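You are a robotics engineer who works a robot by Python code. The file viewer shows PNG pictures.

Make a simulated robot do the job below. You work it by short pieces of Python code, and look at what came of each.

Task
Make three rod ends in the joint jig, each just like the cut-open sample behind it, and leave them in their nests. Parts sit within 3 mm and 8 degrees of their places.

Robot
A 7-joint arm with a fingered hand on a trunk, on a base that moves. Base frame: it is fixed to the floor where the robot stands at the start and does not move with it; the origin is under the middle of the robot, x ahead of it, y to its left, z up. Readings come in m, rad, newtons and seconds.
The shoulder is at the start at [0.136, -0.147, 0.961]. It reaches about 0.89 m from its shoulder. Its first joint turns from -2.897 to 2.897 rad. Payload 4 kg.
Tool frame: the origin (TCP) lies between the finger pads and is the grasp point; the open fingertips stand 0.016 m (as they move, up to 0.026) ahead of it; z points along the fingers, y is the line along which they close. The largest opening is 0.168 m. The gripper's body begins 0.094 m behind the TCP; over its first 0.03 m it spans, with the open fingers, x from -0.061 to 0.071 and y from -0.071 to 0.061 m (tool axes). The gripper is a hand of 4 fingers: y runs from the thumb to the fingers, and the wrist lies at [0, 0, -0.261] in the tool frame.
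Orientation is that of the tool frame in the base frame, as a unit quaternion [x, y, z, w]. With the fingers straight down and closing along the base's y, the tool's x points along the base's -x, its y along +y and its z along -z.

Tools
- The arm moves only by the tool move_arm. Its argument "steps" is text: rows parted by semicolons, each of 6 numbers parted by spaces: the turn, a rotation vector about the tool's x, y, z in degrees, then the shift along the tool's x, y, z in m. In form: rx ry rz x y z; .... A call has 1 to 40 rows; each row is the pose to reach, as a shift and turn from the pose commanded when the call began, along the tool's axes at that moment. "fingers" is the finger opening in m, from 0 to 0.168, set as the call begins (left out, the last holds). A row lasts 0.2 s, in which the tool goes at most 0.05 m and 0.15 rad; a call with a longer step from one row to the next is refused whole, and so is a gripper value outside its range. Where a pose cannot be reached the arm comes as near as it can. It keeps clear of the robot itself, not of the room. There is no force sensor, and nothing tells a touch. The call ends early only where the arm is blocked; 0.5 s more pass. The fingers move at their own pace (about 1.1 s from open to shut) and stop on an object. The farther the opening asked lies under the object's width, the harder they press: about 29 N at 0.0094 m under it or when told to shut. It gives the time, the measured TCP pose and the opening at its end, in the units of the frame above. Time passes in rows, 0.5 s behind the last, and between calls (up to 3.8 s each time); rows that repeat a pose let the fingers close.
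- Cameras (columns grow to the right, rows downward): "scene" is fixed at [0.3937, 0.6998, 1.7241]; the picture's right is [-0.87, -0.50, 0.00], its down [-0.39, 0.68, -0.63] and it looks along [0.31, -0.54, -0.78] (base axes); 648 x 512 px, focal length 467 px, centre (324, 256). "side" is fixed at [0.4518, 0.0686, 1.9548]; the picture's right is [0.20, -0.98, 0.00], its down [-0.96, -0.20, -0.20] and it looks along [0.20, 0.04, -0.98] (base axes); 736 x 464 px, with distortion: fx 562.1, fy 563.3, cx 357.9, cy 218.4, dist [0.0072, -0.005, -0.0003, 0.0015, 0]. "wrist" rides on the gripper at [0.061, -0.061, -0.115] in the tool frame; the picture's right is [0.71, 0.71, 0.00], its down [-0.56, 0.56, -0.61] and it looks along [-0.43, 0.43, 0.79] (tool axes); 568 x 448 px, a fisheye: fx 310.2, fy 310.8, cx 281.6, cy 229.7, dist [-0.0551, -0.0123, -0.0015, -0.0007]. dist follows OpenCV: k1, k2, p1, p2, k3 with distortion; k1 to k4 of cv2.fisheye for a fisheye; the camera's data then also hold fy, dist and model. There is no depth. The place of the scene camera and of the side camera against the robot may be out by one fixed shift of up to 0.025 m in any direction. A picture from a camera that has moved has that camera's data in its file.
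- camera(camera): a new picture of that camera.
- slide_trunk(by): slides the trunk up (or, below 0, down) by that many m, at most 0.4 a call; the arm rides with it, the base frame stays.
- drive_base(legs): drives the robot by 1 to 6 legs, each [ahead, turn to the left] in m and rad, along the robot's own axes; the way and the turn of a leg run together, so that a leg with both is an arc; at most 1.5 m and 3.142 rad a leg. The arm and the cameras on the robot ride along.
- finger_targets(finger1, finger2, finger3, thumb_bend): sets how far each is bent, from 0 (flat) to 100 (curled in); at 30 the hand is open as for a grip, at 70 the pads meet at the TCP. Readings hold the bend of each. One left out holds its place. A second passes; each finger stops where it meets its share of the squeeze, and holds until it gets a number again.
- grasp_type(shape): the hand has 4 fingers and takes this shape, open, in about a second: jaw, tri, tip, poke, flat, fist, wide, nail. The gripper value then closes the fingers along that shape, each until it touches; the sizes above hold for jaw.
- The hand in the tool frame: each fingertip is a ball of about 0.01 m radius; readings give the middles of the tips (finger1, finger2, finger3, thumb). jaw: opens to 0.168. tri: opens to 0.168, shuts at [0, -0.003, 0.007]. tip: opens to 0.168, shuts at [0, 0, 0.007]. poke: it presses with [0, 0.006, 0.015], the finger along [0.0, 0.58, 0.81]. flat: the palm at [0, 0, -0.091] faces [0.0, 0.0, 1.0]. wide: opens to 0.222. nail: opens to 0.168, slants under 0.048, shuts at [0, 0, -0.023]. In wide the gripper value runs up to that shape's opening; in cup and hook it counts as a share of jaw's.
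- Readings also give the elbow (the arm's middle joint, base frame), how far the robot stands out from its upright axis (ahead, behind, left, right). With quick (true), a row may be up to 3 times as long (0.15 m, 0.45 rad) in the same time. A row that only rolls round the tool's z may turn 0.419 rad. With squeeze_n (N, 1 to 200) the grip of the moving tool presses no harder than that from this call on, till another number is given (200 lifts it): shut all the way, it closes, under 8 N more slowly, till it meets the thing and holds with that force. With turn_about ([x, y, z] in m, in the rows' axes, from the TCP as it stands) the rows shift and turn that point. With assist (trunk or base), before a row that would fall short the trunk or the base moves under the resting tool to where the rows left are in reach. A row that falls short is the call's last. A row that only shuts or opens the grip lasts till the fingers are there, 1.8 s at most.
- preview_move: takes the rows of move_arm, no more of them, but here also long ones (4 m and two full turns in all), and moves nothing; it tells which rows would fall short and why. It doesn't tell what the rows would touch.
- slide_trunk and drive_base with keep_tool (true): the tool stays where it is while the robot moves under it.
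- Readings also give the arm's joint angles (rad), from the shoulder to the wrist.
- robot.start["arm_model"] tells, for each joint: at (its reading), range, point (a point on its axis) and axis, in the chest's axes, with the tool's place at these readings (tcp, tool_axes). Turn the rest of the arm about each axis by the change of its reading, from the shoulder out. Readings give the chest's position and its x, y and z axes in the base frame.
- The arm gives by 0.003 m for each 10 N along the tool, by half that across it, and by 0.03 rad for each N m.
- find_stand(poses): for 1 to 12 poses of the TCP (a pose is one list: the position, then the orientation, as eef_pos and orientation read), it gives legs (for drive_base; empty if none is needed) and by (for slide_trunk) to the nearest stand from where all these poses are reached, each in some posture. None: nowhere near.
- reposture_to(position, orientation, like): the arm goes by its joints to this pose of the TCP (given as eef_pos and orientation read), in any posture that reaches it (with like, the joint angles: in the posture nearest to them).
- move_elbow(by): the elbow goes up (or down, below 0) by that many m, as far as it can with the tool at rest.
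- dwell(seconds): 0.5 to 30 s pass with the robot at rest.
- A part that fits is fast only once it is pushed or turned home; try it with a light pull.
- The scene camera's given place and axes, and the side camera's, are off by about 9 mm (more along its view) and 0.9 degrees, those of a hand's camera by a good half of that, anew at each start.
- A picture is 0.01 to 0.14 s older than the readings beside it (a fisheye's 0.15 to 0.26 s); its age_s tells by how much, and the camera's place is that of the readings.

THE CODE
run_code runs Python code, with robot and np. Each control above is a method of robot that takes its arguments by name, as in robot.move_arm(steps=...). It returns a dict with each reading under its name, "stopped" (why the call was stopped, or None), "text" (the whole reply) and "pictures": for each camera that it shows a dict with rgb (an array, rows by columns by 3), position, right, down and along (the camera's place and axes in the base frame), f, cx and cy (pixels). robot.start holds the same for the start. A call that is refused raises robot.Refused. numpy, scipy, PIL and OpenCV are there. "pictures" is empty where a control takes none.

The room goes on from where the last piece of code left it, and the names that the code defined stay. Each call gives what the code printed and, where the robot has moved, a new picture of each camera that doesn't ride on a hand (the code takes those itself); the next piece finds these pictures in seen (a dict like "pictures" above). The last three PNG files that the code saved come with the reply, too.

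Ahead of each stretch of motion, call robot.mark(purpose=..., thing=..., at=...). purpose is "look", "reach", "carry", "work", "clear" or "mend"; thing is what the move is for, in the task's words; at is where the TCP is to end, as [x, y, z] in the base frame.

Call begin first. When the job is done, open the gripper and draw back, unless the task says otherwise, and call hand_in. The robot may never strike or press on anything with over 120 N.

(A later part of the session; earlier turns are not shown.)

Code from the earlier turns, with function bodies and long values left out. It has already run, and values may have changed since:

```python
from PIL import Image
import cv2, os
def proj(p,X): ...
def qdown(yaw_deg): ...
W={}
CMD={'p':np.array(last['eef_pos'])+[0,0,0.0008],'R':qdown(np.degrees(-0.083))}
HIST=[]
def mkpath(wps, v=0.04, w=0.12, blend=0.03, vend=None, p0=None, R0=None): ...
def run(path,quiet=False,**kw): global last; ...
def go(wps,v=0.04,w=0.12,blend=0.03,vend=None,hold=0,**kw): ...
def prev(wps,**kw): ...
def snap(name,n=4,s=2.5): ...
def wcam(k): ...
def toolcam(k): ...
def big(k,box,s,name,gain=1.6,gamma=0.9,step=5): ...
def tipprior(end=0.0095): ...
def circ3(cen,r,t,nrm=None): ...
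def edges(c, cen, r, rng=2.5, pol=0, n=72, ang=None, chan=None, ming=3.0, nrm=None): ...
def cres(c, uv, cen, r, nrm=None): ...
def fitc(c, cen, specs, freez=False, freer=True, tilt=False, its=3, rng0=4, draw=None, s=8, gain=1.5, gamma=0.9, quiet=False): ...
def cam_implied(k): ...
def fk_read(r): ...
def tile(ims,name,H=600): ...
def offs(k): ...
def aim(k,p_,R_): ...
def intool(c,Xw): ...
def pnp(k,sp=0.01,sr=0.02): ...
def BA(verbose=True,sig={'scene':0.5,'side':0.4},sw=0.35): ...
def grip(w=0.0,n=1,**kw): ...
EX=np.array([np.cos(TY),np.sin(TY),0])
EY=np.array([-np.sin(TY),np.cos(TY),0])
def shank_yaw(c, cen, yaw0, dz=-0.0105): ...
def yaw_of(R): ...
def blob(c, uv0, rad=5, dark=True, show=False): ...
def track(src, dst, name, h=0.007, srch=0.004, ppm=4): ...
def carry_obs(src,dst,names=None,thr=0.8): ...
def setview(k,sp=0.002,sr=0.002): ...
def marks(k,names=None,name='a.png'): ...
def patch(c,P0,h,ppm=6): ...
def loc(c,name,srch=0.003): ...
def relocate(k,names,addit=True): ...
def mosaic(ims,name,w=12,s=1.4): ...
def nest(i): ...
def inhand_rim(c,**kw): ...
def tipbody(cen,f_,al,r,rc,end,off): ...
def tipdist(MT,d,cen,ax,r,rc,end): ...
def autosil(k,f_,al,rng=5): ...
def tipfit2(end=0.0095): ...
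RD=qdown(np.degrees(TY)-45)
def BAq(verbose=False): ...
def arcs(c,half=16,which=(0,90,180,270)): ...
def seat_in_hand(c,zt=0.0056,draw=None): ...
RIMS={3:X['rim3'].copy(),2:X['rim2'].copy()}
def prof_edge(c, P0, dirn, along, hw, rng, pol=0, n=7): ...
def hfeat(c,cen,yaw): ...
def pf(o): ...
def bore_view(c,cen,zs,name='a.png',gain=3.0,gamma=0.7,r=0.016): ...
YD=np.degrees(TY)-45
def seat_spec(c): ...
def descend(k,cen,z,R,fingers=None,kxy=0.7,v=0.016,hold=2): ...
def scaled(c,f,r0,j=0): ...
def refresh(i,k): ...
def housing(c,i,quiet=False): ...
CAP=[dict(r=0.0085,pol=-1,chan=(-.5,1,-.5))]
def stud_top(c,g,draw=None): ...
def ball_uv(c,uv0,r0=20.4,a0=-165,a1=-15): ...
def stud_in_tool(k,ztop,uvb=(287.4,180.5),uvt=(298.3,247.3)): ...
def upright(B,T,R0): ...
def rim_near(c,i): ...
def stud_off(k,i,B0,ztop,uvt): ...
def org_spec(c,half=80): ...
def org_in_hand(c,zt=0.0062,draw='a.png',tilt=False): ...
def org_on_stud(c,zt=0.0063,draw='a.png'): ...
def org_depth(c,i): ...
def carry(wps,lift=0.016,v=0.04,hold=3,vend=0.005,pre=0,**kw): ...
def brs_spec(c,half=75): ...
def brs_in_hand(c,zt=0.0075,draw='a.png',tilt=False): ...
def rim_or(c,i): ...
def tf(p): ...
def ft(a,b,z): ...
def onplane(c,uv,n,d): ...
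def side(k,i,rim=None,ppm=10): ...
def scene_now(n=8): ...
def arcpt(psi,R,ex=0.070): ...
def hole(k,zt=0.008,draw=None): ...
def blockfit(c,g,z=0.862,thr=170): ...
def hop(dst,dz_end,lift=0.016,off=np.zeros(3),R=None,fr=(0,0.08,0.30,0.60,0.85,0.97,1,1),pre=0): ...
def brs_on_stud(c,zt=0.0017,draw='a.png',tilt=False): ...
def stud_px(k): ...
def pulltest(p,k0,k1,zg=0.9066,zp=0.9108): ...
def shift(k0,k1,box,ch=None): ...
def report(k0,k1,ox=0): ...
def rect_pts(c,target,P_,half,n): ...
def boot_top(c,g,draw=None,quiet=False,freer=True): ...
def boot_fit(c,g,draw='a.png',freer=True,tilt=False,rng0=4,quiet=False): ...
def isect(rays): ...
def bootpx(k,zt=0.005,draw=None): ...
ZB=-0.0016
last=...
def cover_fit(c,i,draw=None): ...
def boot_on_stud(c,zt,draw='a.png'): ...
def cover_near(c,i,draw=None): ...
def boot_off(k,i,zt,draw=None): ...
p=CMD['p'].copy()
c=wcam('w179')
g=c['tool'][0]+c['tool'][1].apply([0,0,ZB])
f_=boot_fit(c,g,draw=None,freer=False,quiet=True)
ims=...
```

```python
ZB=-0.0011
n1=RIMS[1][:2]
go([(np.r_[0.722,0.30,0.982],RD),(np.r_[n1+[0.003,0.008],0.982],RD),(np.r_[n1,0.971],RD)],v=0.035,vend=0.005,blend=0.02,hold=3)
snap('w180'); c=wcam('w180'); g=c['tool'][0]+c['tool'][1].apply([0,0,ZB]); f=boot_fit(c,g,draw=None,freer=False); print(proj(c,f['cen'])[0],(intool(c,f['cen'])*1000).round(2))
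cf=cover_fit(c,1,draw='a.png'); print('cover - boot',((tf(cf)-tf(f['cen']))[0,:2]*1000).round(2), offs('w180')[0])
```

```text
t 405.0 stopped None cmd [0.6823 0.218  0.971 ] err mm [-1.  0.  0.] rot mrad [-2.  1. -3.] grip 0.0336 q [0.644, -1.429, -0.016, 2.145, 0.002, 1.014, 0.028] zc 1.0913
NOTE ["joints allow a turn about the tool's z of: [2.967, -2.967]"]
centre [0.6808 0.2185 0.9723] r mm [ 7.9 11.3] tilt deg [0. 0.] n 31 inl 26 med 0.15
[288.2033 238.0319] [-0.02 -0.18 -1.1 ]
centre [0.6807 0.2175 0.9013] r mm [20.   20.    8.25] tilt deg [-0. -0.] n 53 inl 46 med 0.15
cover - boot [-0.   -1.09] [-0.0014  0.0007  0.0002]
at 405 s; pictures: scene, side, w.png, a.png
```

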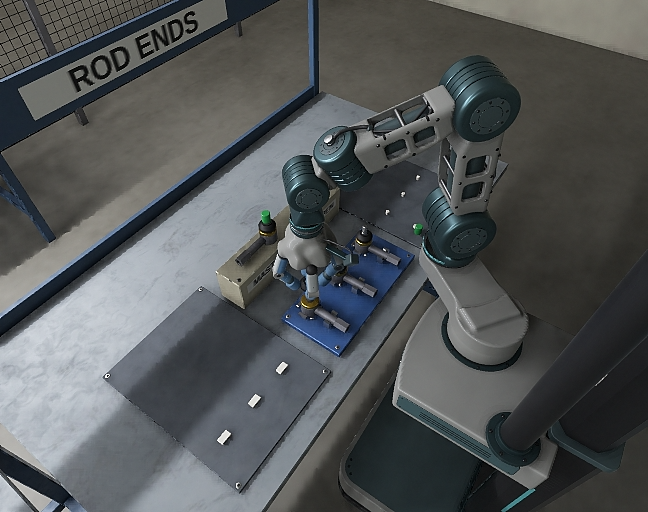

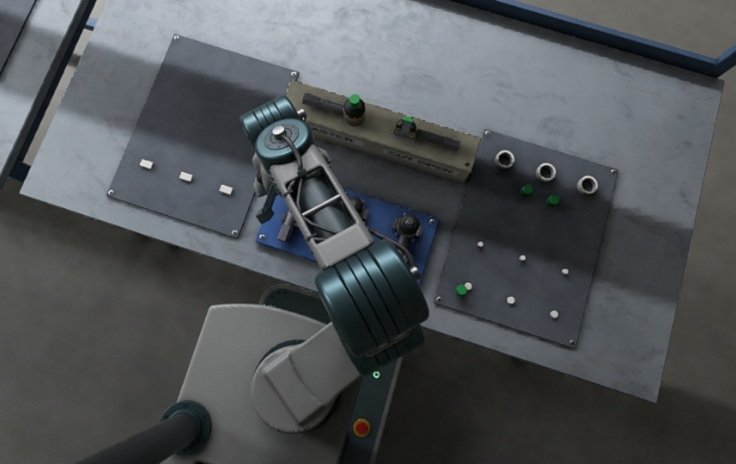

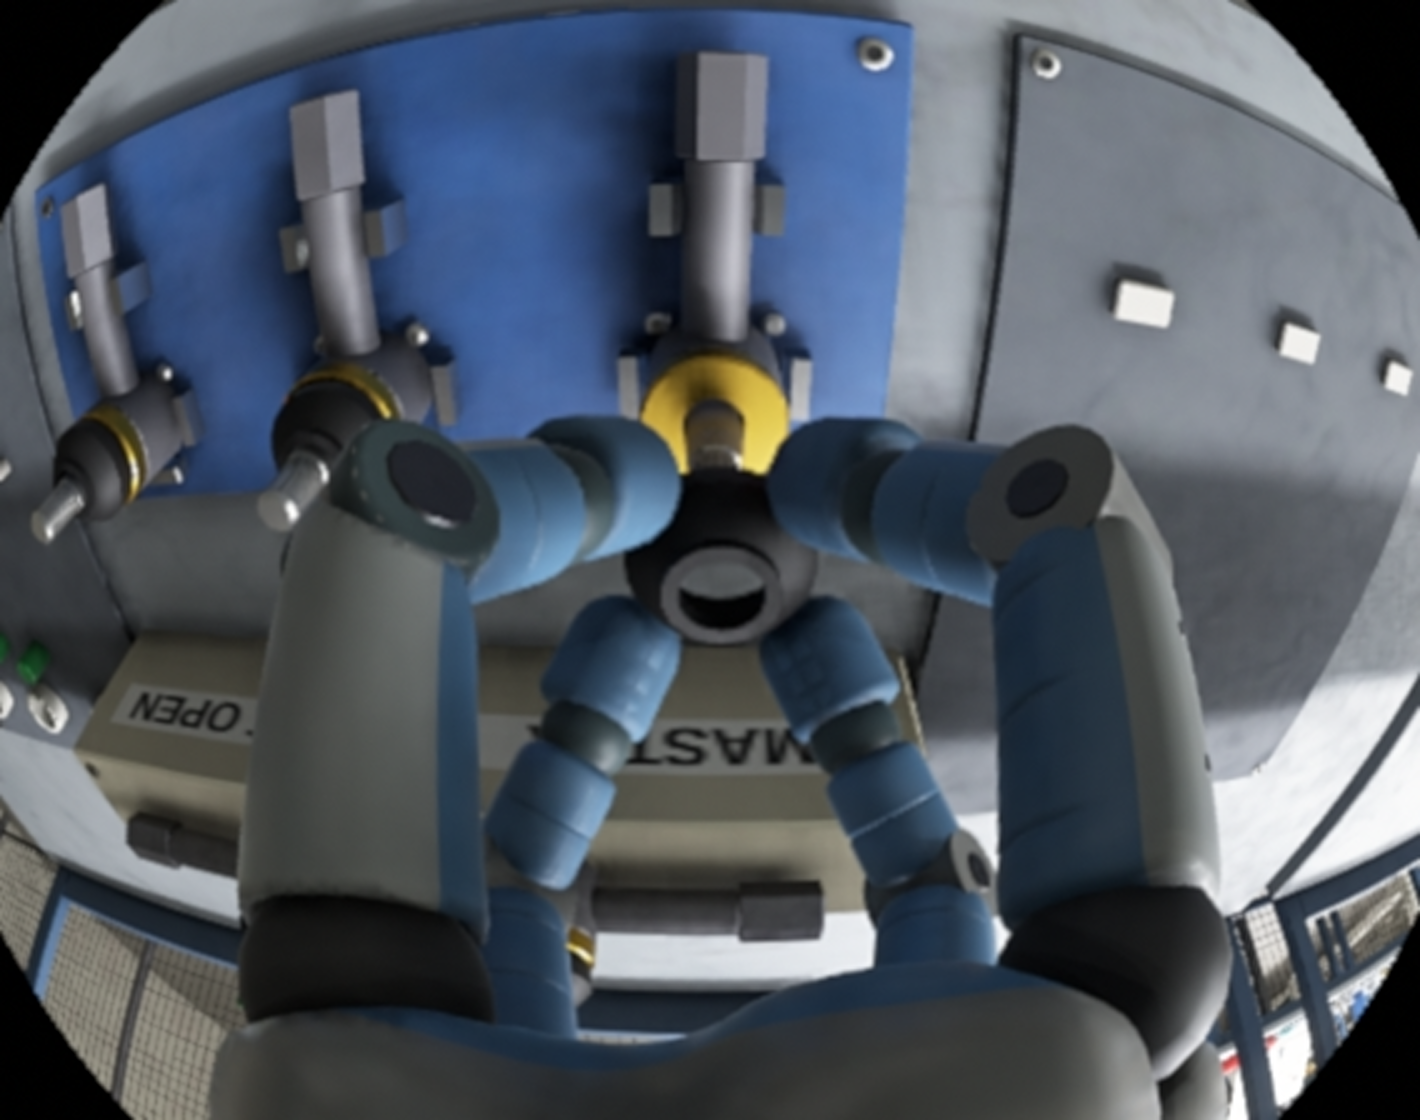

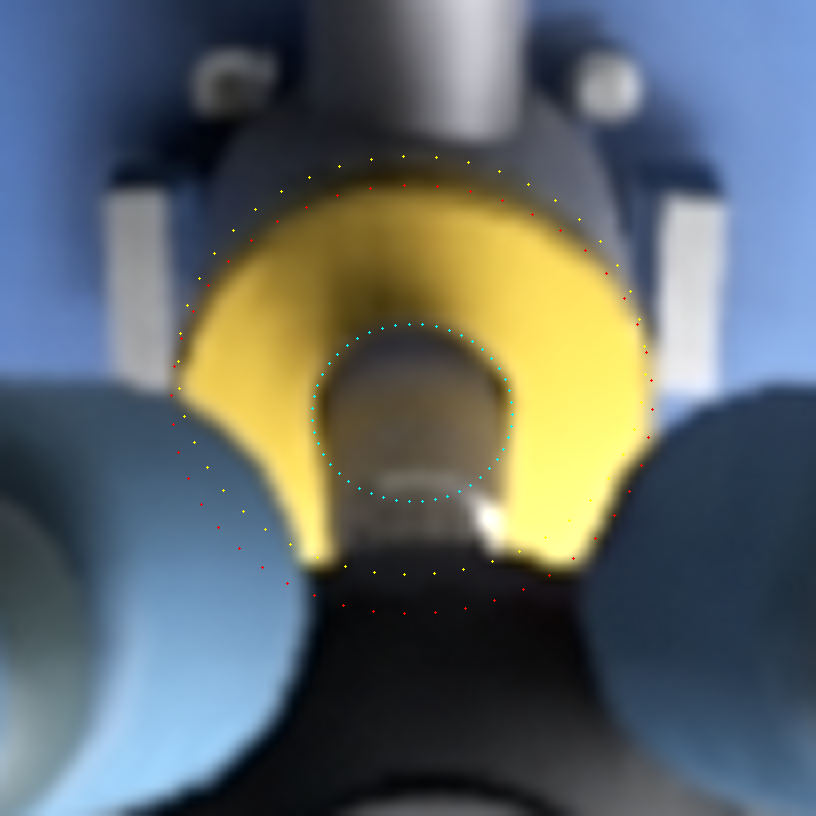

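```python
d=0.5*(cf-f['cen']); p=CMD['p'].copy(); p[:2]+=d[:2]
go([(np.r_[p[:2],0.963],RD),(np.r_[p[:2],0.931],RD)],v=0.012,vend=0.005,blend=0.004,hold=2)
snap('w181'); D=boot_off('w181',1,ZB,draw='a.png'); bootpx('w181',ZB); print(last['eef_pos'])
```

```text
t 406.5 stopped None cmd [0.6822 0.2175 0.931 ] err mm [-1.9 -0.5  0.4] rot mrad [-3. -1. -3.] grip 0.0336 q [0.644, -1.431, 0.059, 2.22, 0.002, 0.864, 0.03] zc 1.0913
NOTE ["joints allow a turn about the tool's z of: [2.967, -2.967]"]
centre [0.6804 0.2173 0.9321] r mm [ 8.  11.6] tilt deg [0. 0.] n 55 inl 32 med 0.43
in tool [-0.03  0.12 -1.1 ]
centre [0.6829 0.2173 0.9425] r mm [5.8] tilt deg [-0. -0.] n 30 inl 19 med 0.29
stud top in tool [ -1.6   2.  -11.5]
w181 housing/stud/cover - boot [[2.08, 0.84], [2.49, 0.21], [1.97, -0.34]] offs [-0.002  -0.0002 -0.    ]
w181 t 406.5 z 0.931 px [288.38 238.36] in tool [-0.1   0.02 -1.1 ] r [8.21] tips [ 25.6  26.1 -26.3 -25.1] 0.0336
[0.6803, 0.217, 0.9314]
at 407 s; pictures: scene, side, w.png, a.png
```

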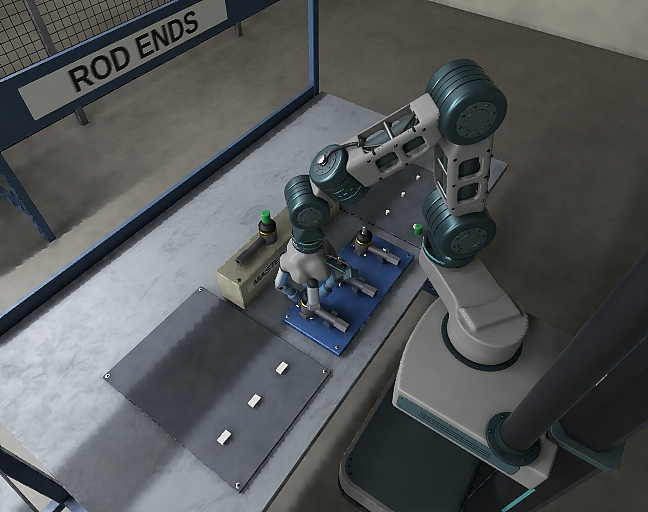

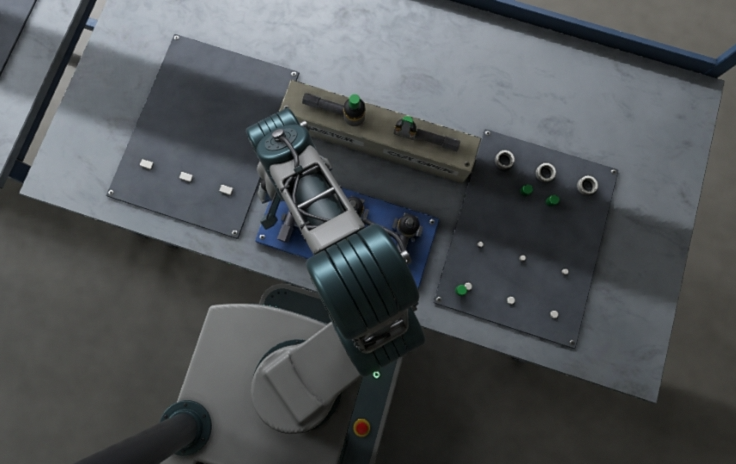

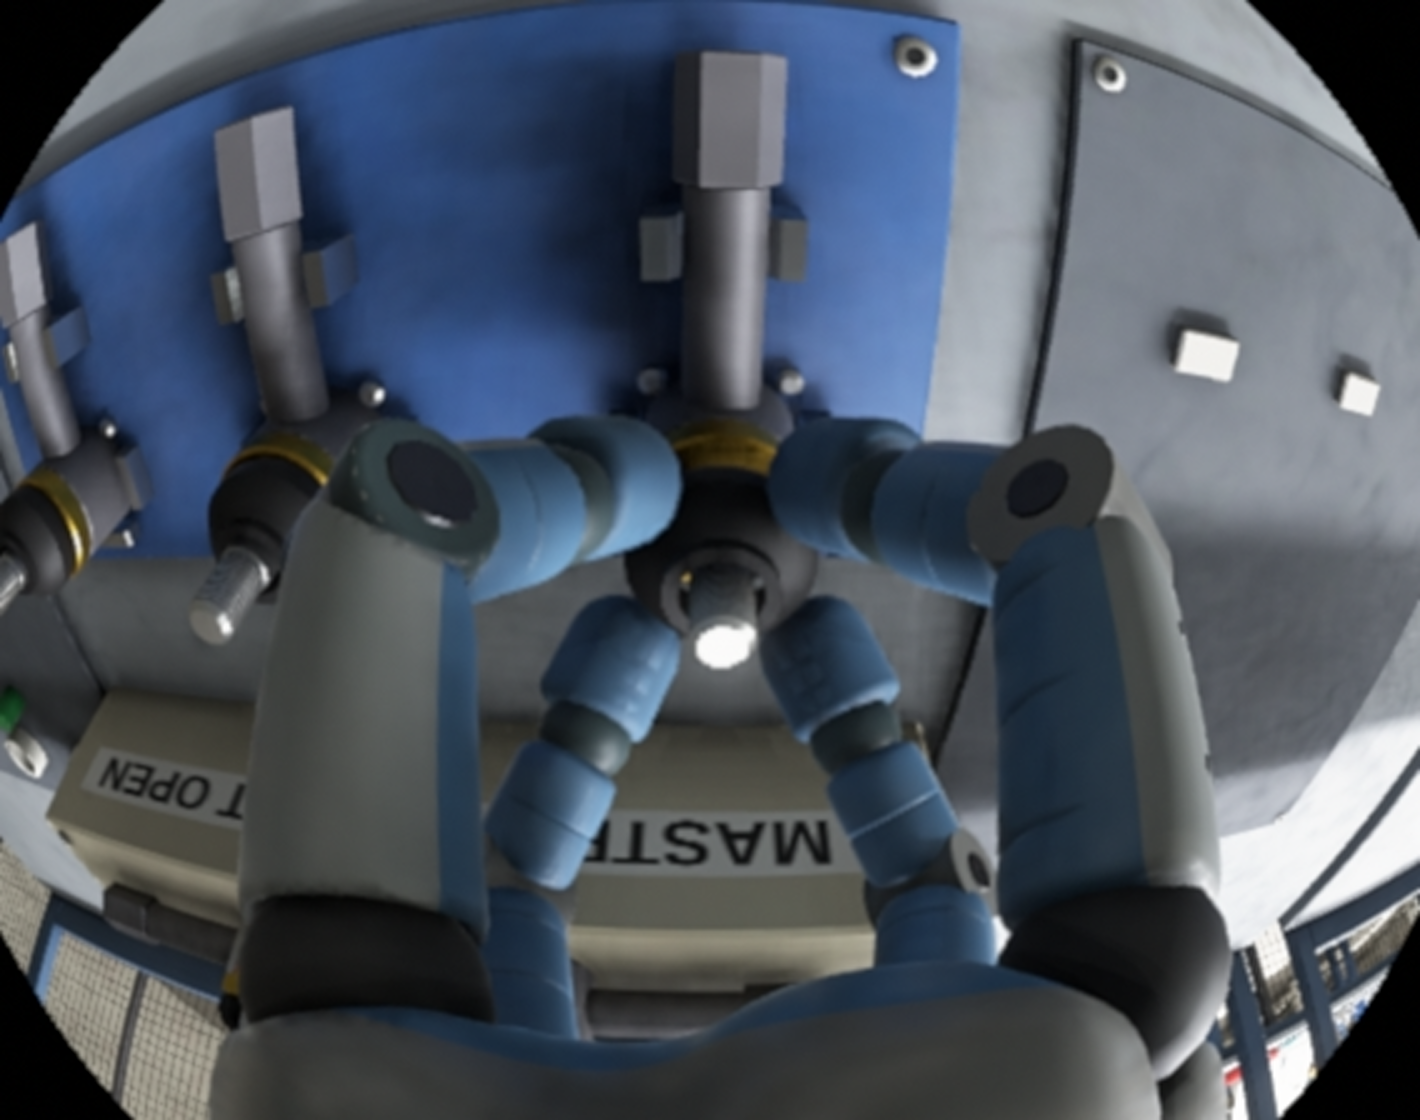

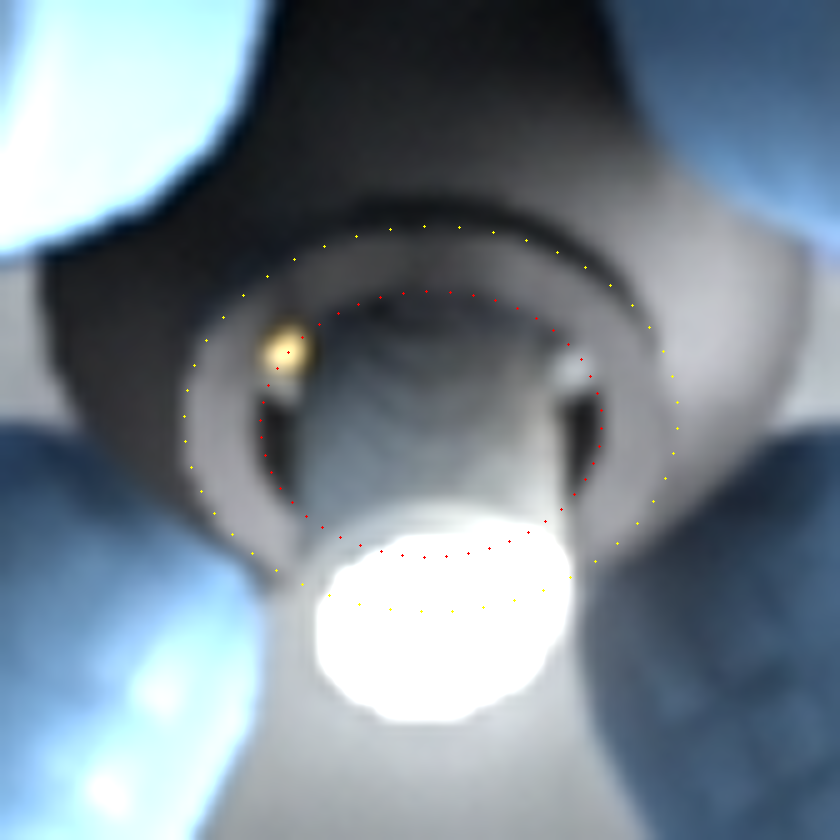

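```python
p=CMD['p'].copy(); p[:2]+=(0.0019*EX+0.0001*EY)[:2]
go([(np.r_[p[:2],0.928],RD),(np.r_[p[:2],0.9175],RD)],v=0.005,vend=0.003,blend=0.001,hold=2)
snap('w182'); fb=bootpx('w182',ZB); D=boot_off('w182',1,last['eef_pos'][2]-0.9208,draw='a.png');  print(last['eef_pos'])
```

```text
t 408.0 stopped None cmd [0.6841 0.2174 0.9175] err mm [-1.5  2.3  1.7] rot mrad [-3. -1. -3.] grip 0.0333 q [0.639, -1.422, 0.093, 2.227, 0.002, 0.824, 0.026] zc 1.0914
NOTE ["joints allow a turn about the tool's z of: [2.967, -2.967]"]
w182 t 408.0 z 0.9196 px [283.39 239.03] in tool [-2.05 -1.33 -1.09] r [6.07] tips [ 25.6  26.1 -26.3 -25.1] 0.0333
centre [0.683  0.2192 0.9212] r mm [ 8.  11.6] tilt deg [-0.  0.] n 45 inl 27 med 0.31
in tool [-0.13  0.28 -1.6 ]
centre [0.6834 0.2191 0.9425] r mm [5.8] tilt deg [-0.  0.] n 28 inl 20 med 0.16
stud top in tool [ -0.5   0.4 -22.9]
w182 housing/stud/cover - boot [[-0.5, -0.76], [0.39, -0.1], [-0.81, -1.48]] offs [-0.0015  0.0018  0.0021]
[0.6826, 0.2197, 0.9192]
at 408 s; pictures: scene, side, w.png, a.png
```

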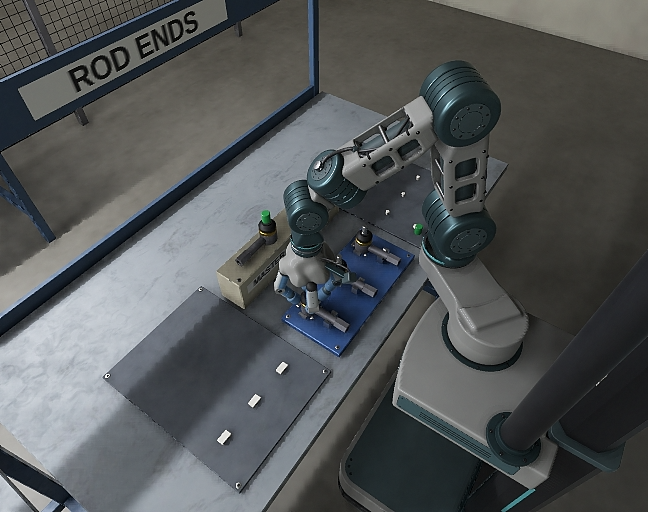

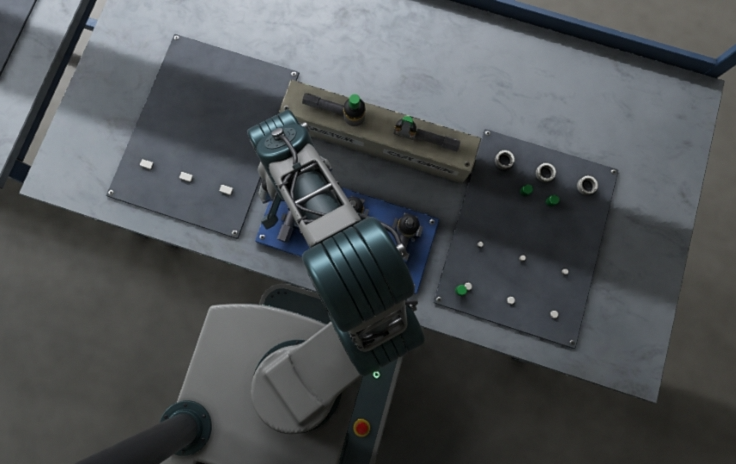

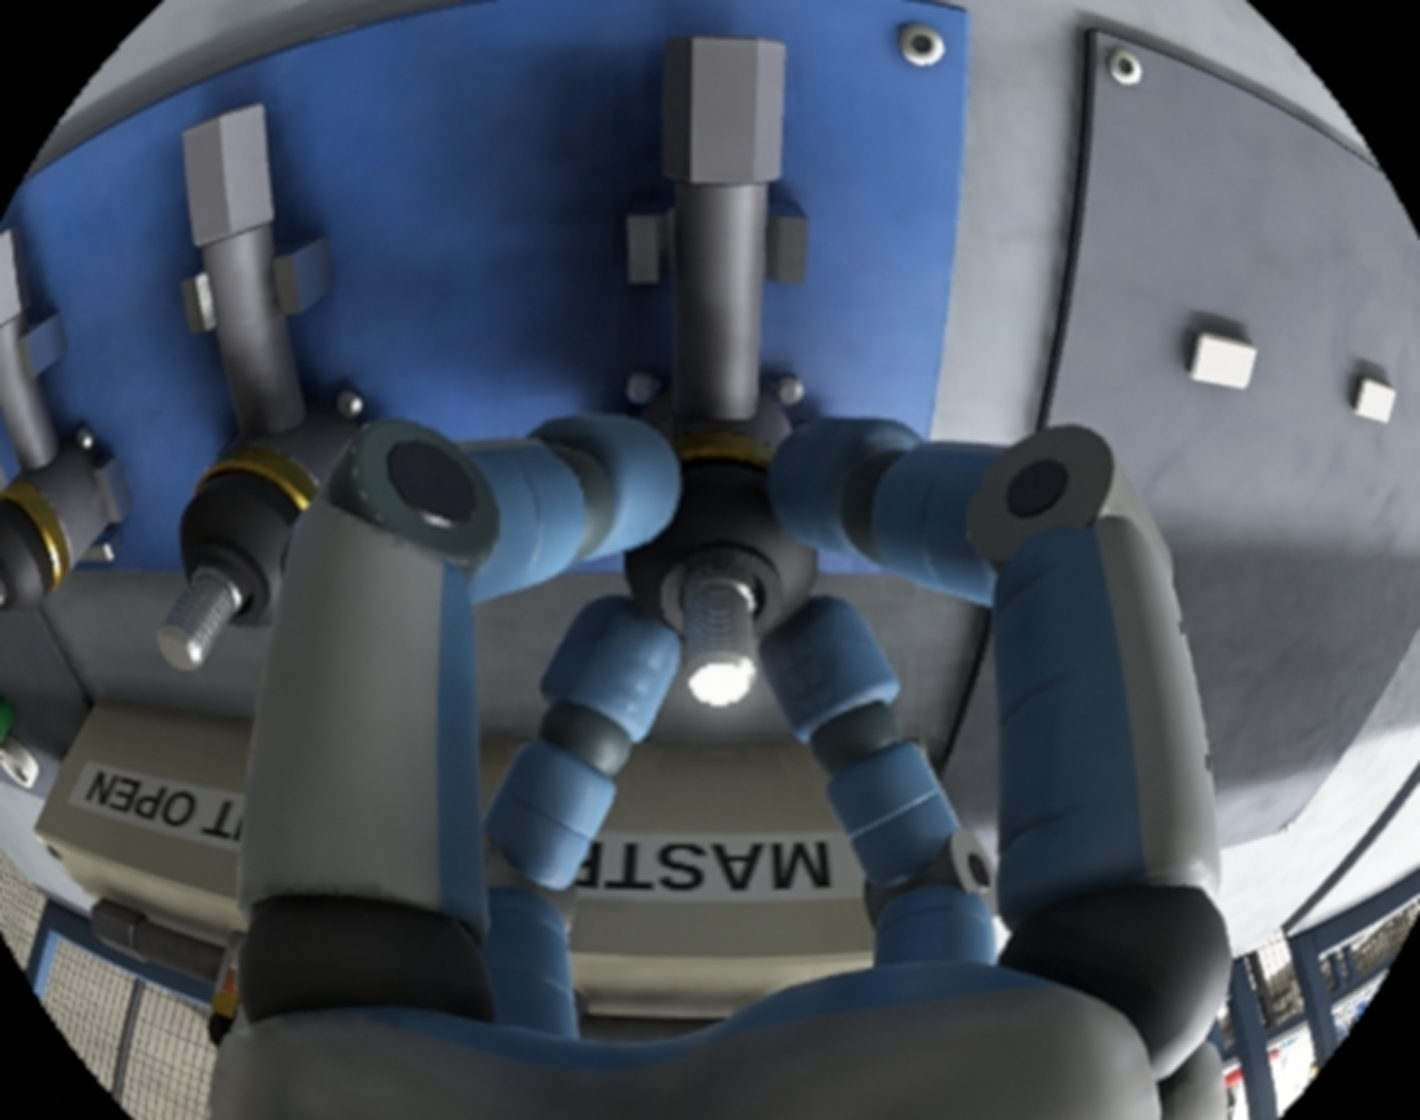

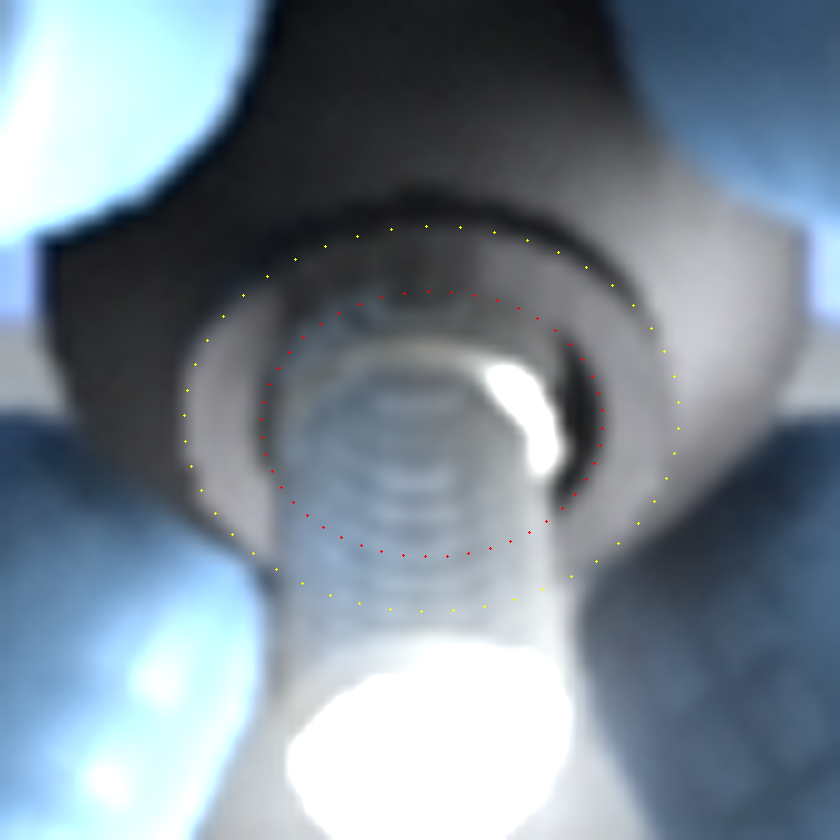

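```python
CAPS={1:np.array([0.5616,-0.1237,0.8778]),2:np.array([0.7816,-0.216,0.8778]),3:np.array([0.7713,-0.2703,0.8778])}
R45=qdown(YD+45)
p=CMD['p'].copy()
print(prev([(np.r_[p[:2],0.985],RD),(np.r_[0.59,-0.05,0.985],qdown(YD+36)),(np.r_[CAPS[1][:2],0.945],R45),(np.r_[CAPS[1][:2],0.8775],R45)]))
print(CAP)
for p_,R_,r in HIST:
    if p_[0]<0.60 and p_[1]<-0.08: print(r['t'],p_.round(3),round(np.degrees(yaw_of(R_)),1),r['joint angles'],r['chest position'][2])
```

```text
every row is in reach
fingertips at the last pose, as now bent (base frame): [[0.537, -0.121, 0.872], [0.564, -0.098, 0.872], [0.587, -0.127, 0.872], [0.559, -0.149, 0.872]]
[{'r': 0.0085, 'pol': -1, 'chan': (-0.5, 1, -0.5)}]
145.5 [ 0.586 -0.224  0.9  ] -59.2 [1.422, -0.81, 0.194, 2.178, -0.003, 0.771, -1.229] 1.0904
146.9 [ 0.587 -0.224  0.873] -59.2 [1.415, -0.806, 0.26, 2.203, -0.003, 0.679, -1.227] 1.0905
147.9 [ 0.587 -0.224  0.873] -59.2 [1.414, -0.806, 0.26, 2.201, -0.003, 0.682, -1.225] 1.0905
317.2 [ 0.582 -0.291  0.902] -17.2 [1.545, -0.829, 0.375, 1.904, 0.003, 0.864, -2.075] 1.0919
318.7 [ 0.581 -0.291  0.873] -17.2 [1.543, -0.824, 0.436, 1.929, 0.002, 0.78, -2.075] 1.0919
320.1 [ 0.581 -0.291  0.872] -17.2 [1.543, -0.824, 0.438, 1.927, 0.0, 0.78, -2.075] 1.0918
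at 408 s; pictures: scene, side
```

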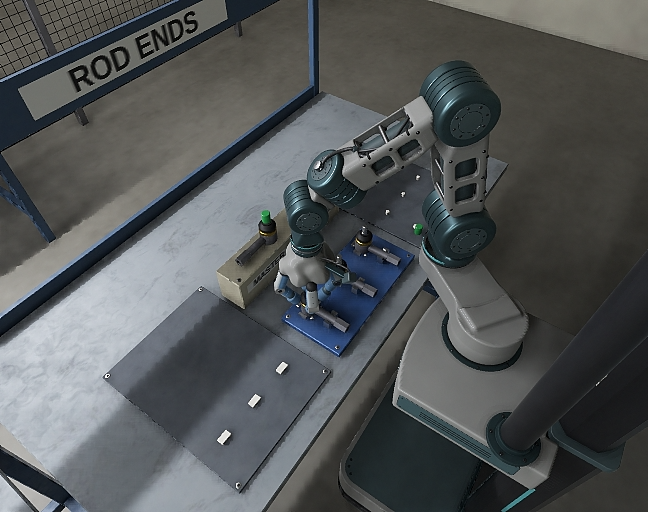

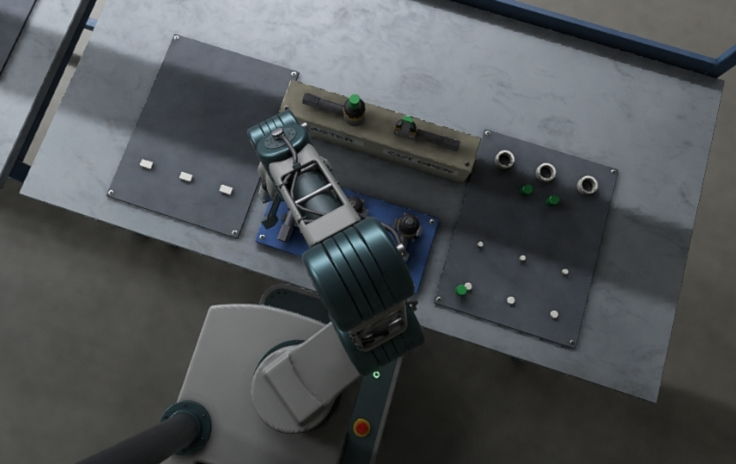

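```python
p=CMD['p'].copy()
robot.mark(purpose='clear',thing='boot',at=[float(p[0]),float(p[1]),0.968])
path=[(p+[0,0,0.001],RD),(p+[0,0,0.002],RD)]
path+=mkpath([(np.r_[p[:2],0.968],RD)],v=0.02,vend=0.012,p0=path[-1][0],R0=RD)
run(path,fingers=0.050)
snap('w183')
c1=CAPS[1]
robot.mark(purpose='reach',thing='green cap',at=[float(c1[0]),float(c1[1]),0.8775])
go([(np.r_[p[:2]+[-0.004,-0.008],0.987],RD),(np.r_[0.585,-0.06,0.985],qdown(YD+36)),(np.r_[c1[:2],0.945],R45),(np.r_[c1[:2],0.908],R45)],v=0.045,vend=0.005,blend=0.03,hold=2,fingers=0.036)
snap('w184'); c=wcam('w184'); fc=fitc(c,c1,CAP,rng0=5,draw='a.png',s=10)
Image.fromarray(cv2.resize(W['w183']['rgb'],None,fx=2,fy=2,interpolation=cv2.INTER_CUBIC)).save('b.png')
```

```text
t 410.4 stopped None cmd [0.6841 0.2174 0.968 ] err mm [-0.3 -0.5 -0.9] rot mrad [-2.  1. -3.] grip 0.0503 q [0.628, -1.408, -0.017, 2.161, 0.002, 1.0, 0.021] zc 1.0913
NOTE ["joints allow a turn about the tool's z of: [2.967, -2.967]"]
t 414.2 stopped None cmd [ 0.5616 -0.1237  0.908 ] err mm [-1.4  0.3  0.7] rot mrad [-2. -2.  6.] grip 0.0359 q [1.552, -1.248, -0.007, 2.395, 0.002, 0.752, -1.855] zc 1.091
NOTE ["joints allow a turn about the tool's z of: [4.887, -1.047]"]
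centre [ 0.5607 -0.1232  0.8778] r mm [9.02] tilt deg [-0.  0.] n 72 inl 45 med 0.31
at 414 s; pictures: scene, side, w.png, a.png, b.png
```

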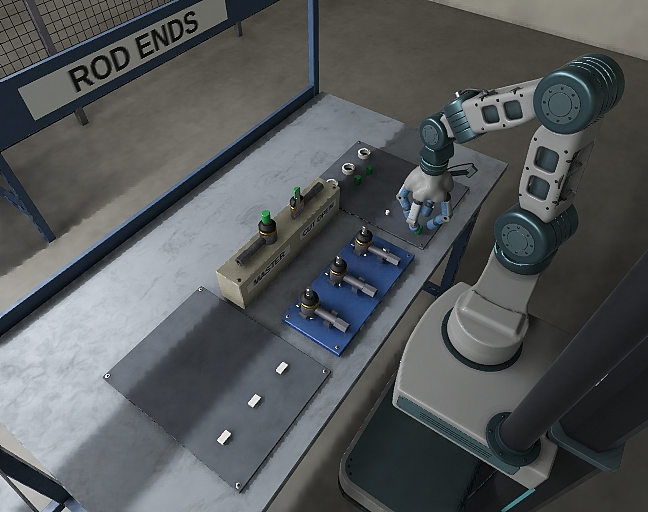

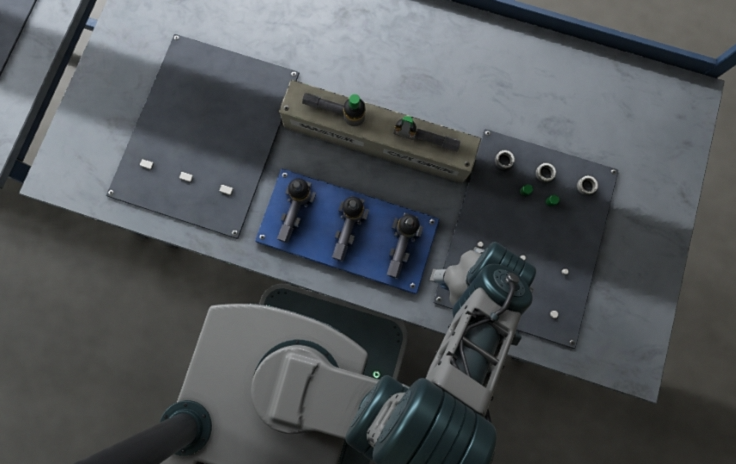

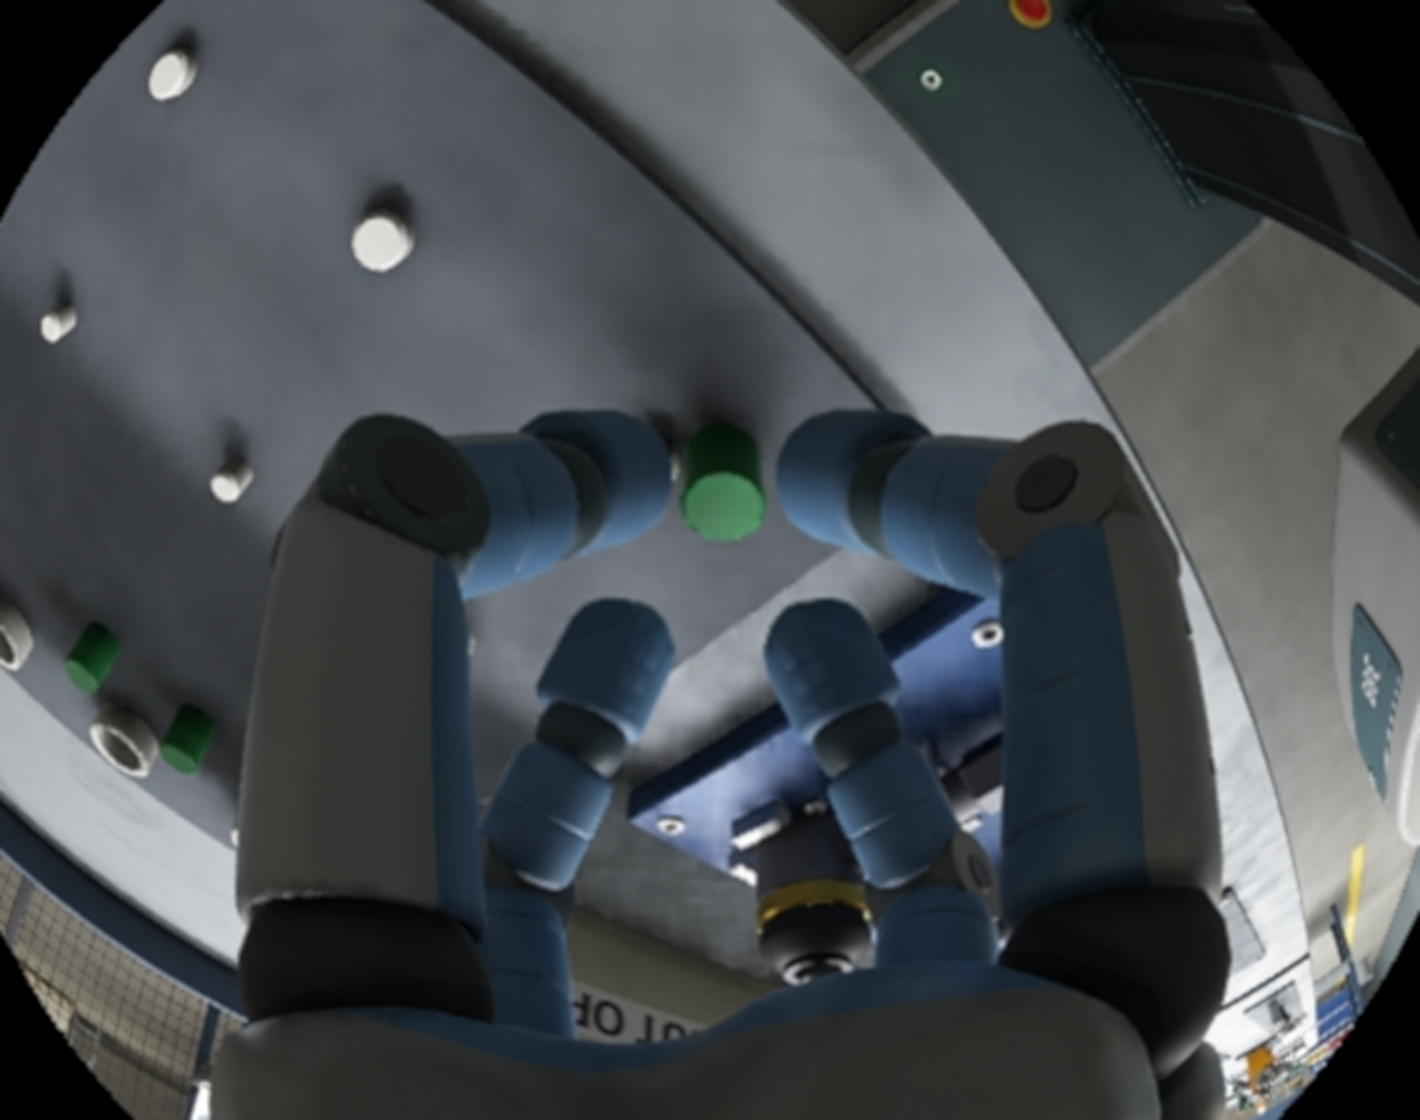

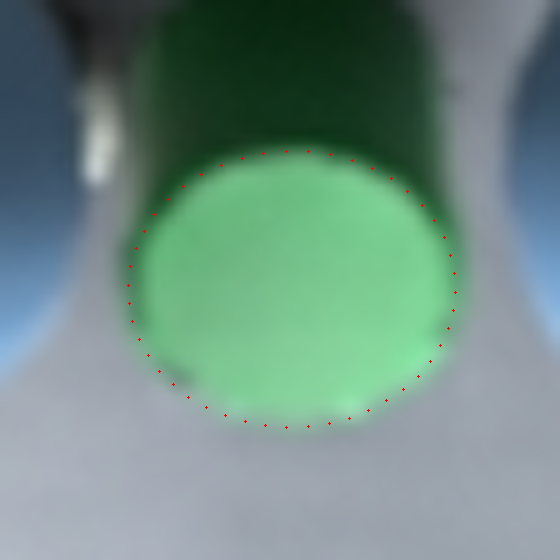

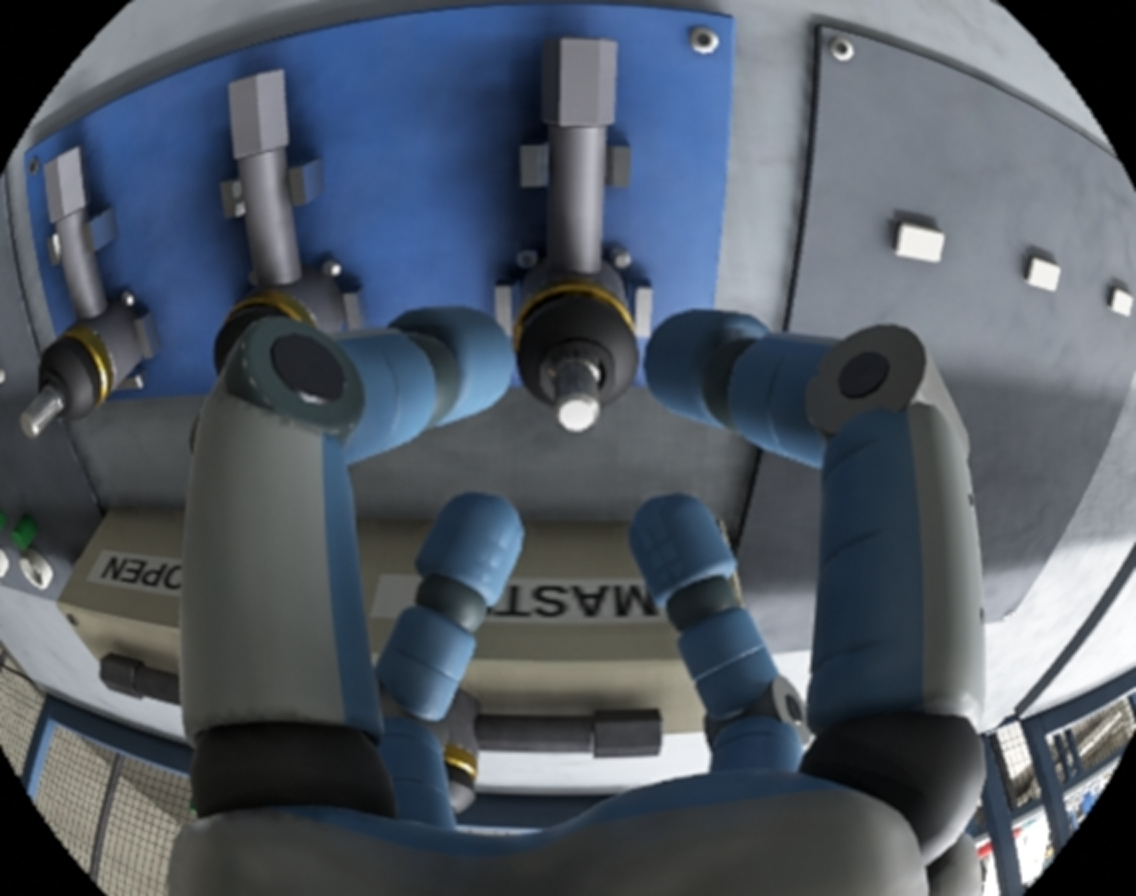

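```python
descend('w184',fc['cen'],0.8778,R45,hold=2)
snap('w185'); c=wcam('w185'); fc2=fitc(c,fc['cen'],CAP,rng0=5,draw='a.png',s=10); print((intool(c,fc2['cen'])*1000).round(2),last['fingertips'])
```

```text
t 416.0 stopped None cmd [ 0.5613 -0.1231  0.8778] err mm [0.  0.7 1.4] rot mrad [-2. -2.  6.] grip 0.0359 q [1.539, -1.236, 0.08, 2.431, 0.002, 0.628, -1.854] zc 1.091
NOTE ["joints allow a turn about the tool's z of: [4.887, -1.047]"]
centre [ 0.5605 -0.1228  0.8778] r mm [8.98] tilt deg [-0.  0.] n 71 inl 47 med 0.32
[0.54 0.12 0.44] [[0.0274, -0.0001, 0.0069], [0.0, 0.027, 0.007], [-0.0281, 0.0007, 0.0068], [-0.0002, -0.0265, 0.006]]
at 416 s; pictures: scene, side, w.png, a.png
```

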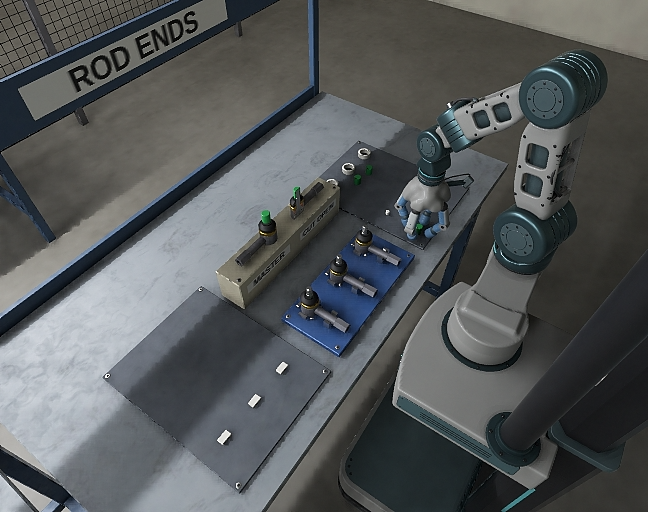

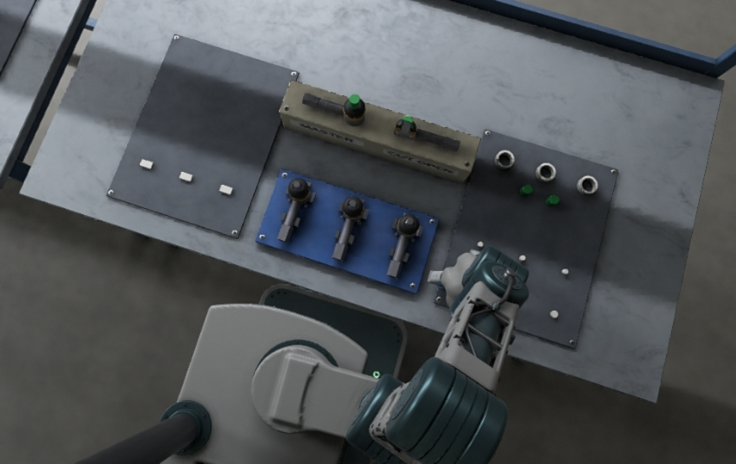

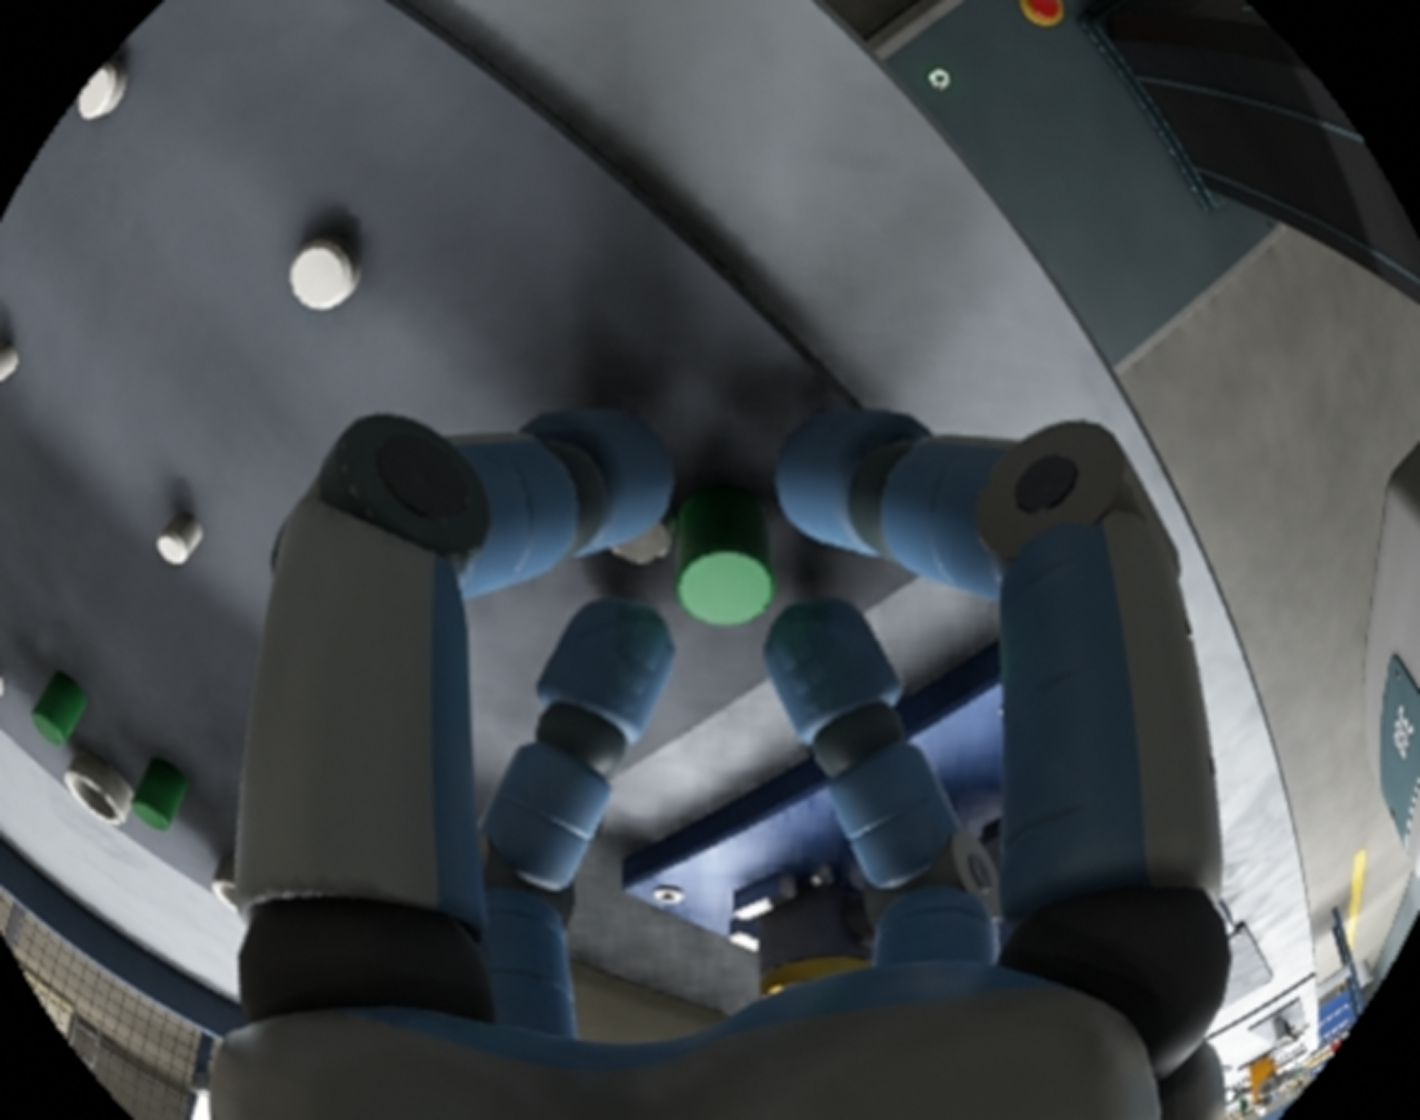

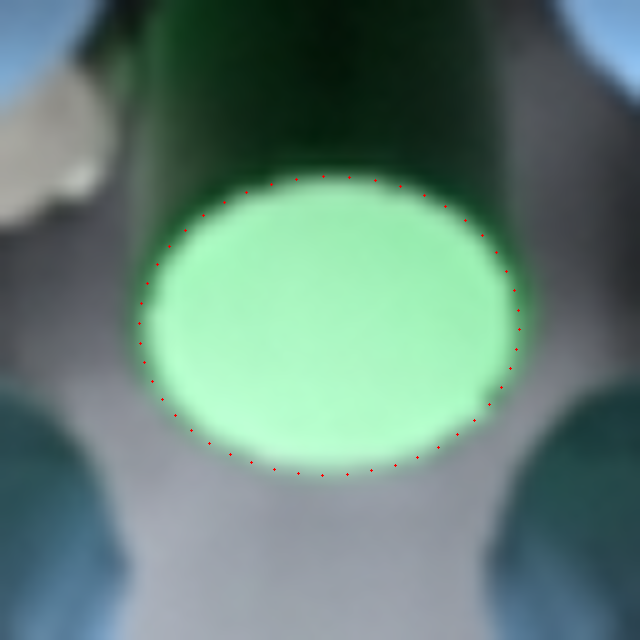

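```python
grip(0,n=3,squeeze_n=10)
snap('w186'); c=wcam('w186'); fc2=fitc(c,fc['cen'],CAP,rng0=5,draw='a.png',s=10); print((intool(c,fc2['cen'])*1000).round(2),last['grip_width'])
Image.fromarray(np.hstack([big(k,(250,180,330,265),8,None,gain=2.2,gamma=0.7,step=10) for k in('w185','w186')])).save('b.png')
```

```text
t 417.7 stopped None cmd [ 0.5613 -0.1231  0.8778] err mm [0.  0.7 1.4] rot mrad [-2. -2.  6.] grip 0.0158 q [1.539, -1.236, 0.08, 2.431, 0.002, 0.628, -1.854] zc 1.091
NOTE ["joints allow a turn about the tool's z of: [4.887, -1.047]"]
tips [[0.0155, 0.0003, 0.0058], [-0.0001, 0.0149, 0.0066], [-0.0151, -0.0003, 0.0057], [0.0001, -0.0158, 0.0061]] [67.0, 67.0, 67.0, 66.0]
centre [ 0.5617 -0.1226  0.8778] r mm [8.88] tilt deg [-0.  0.] n 65 inl 56 med 0.15
[-0.67  0.45  0.38] 0.0158
at 418 s; pictures: scene, side, w.png, a.png, b.png
```

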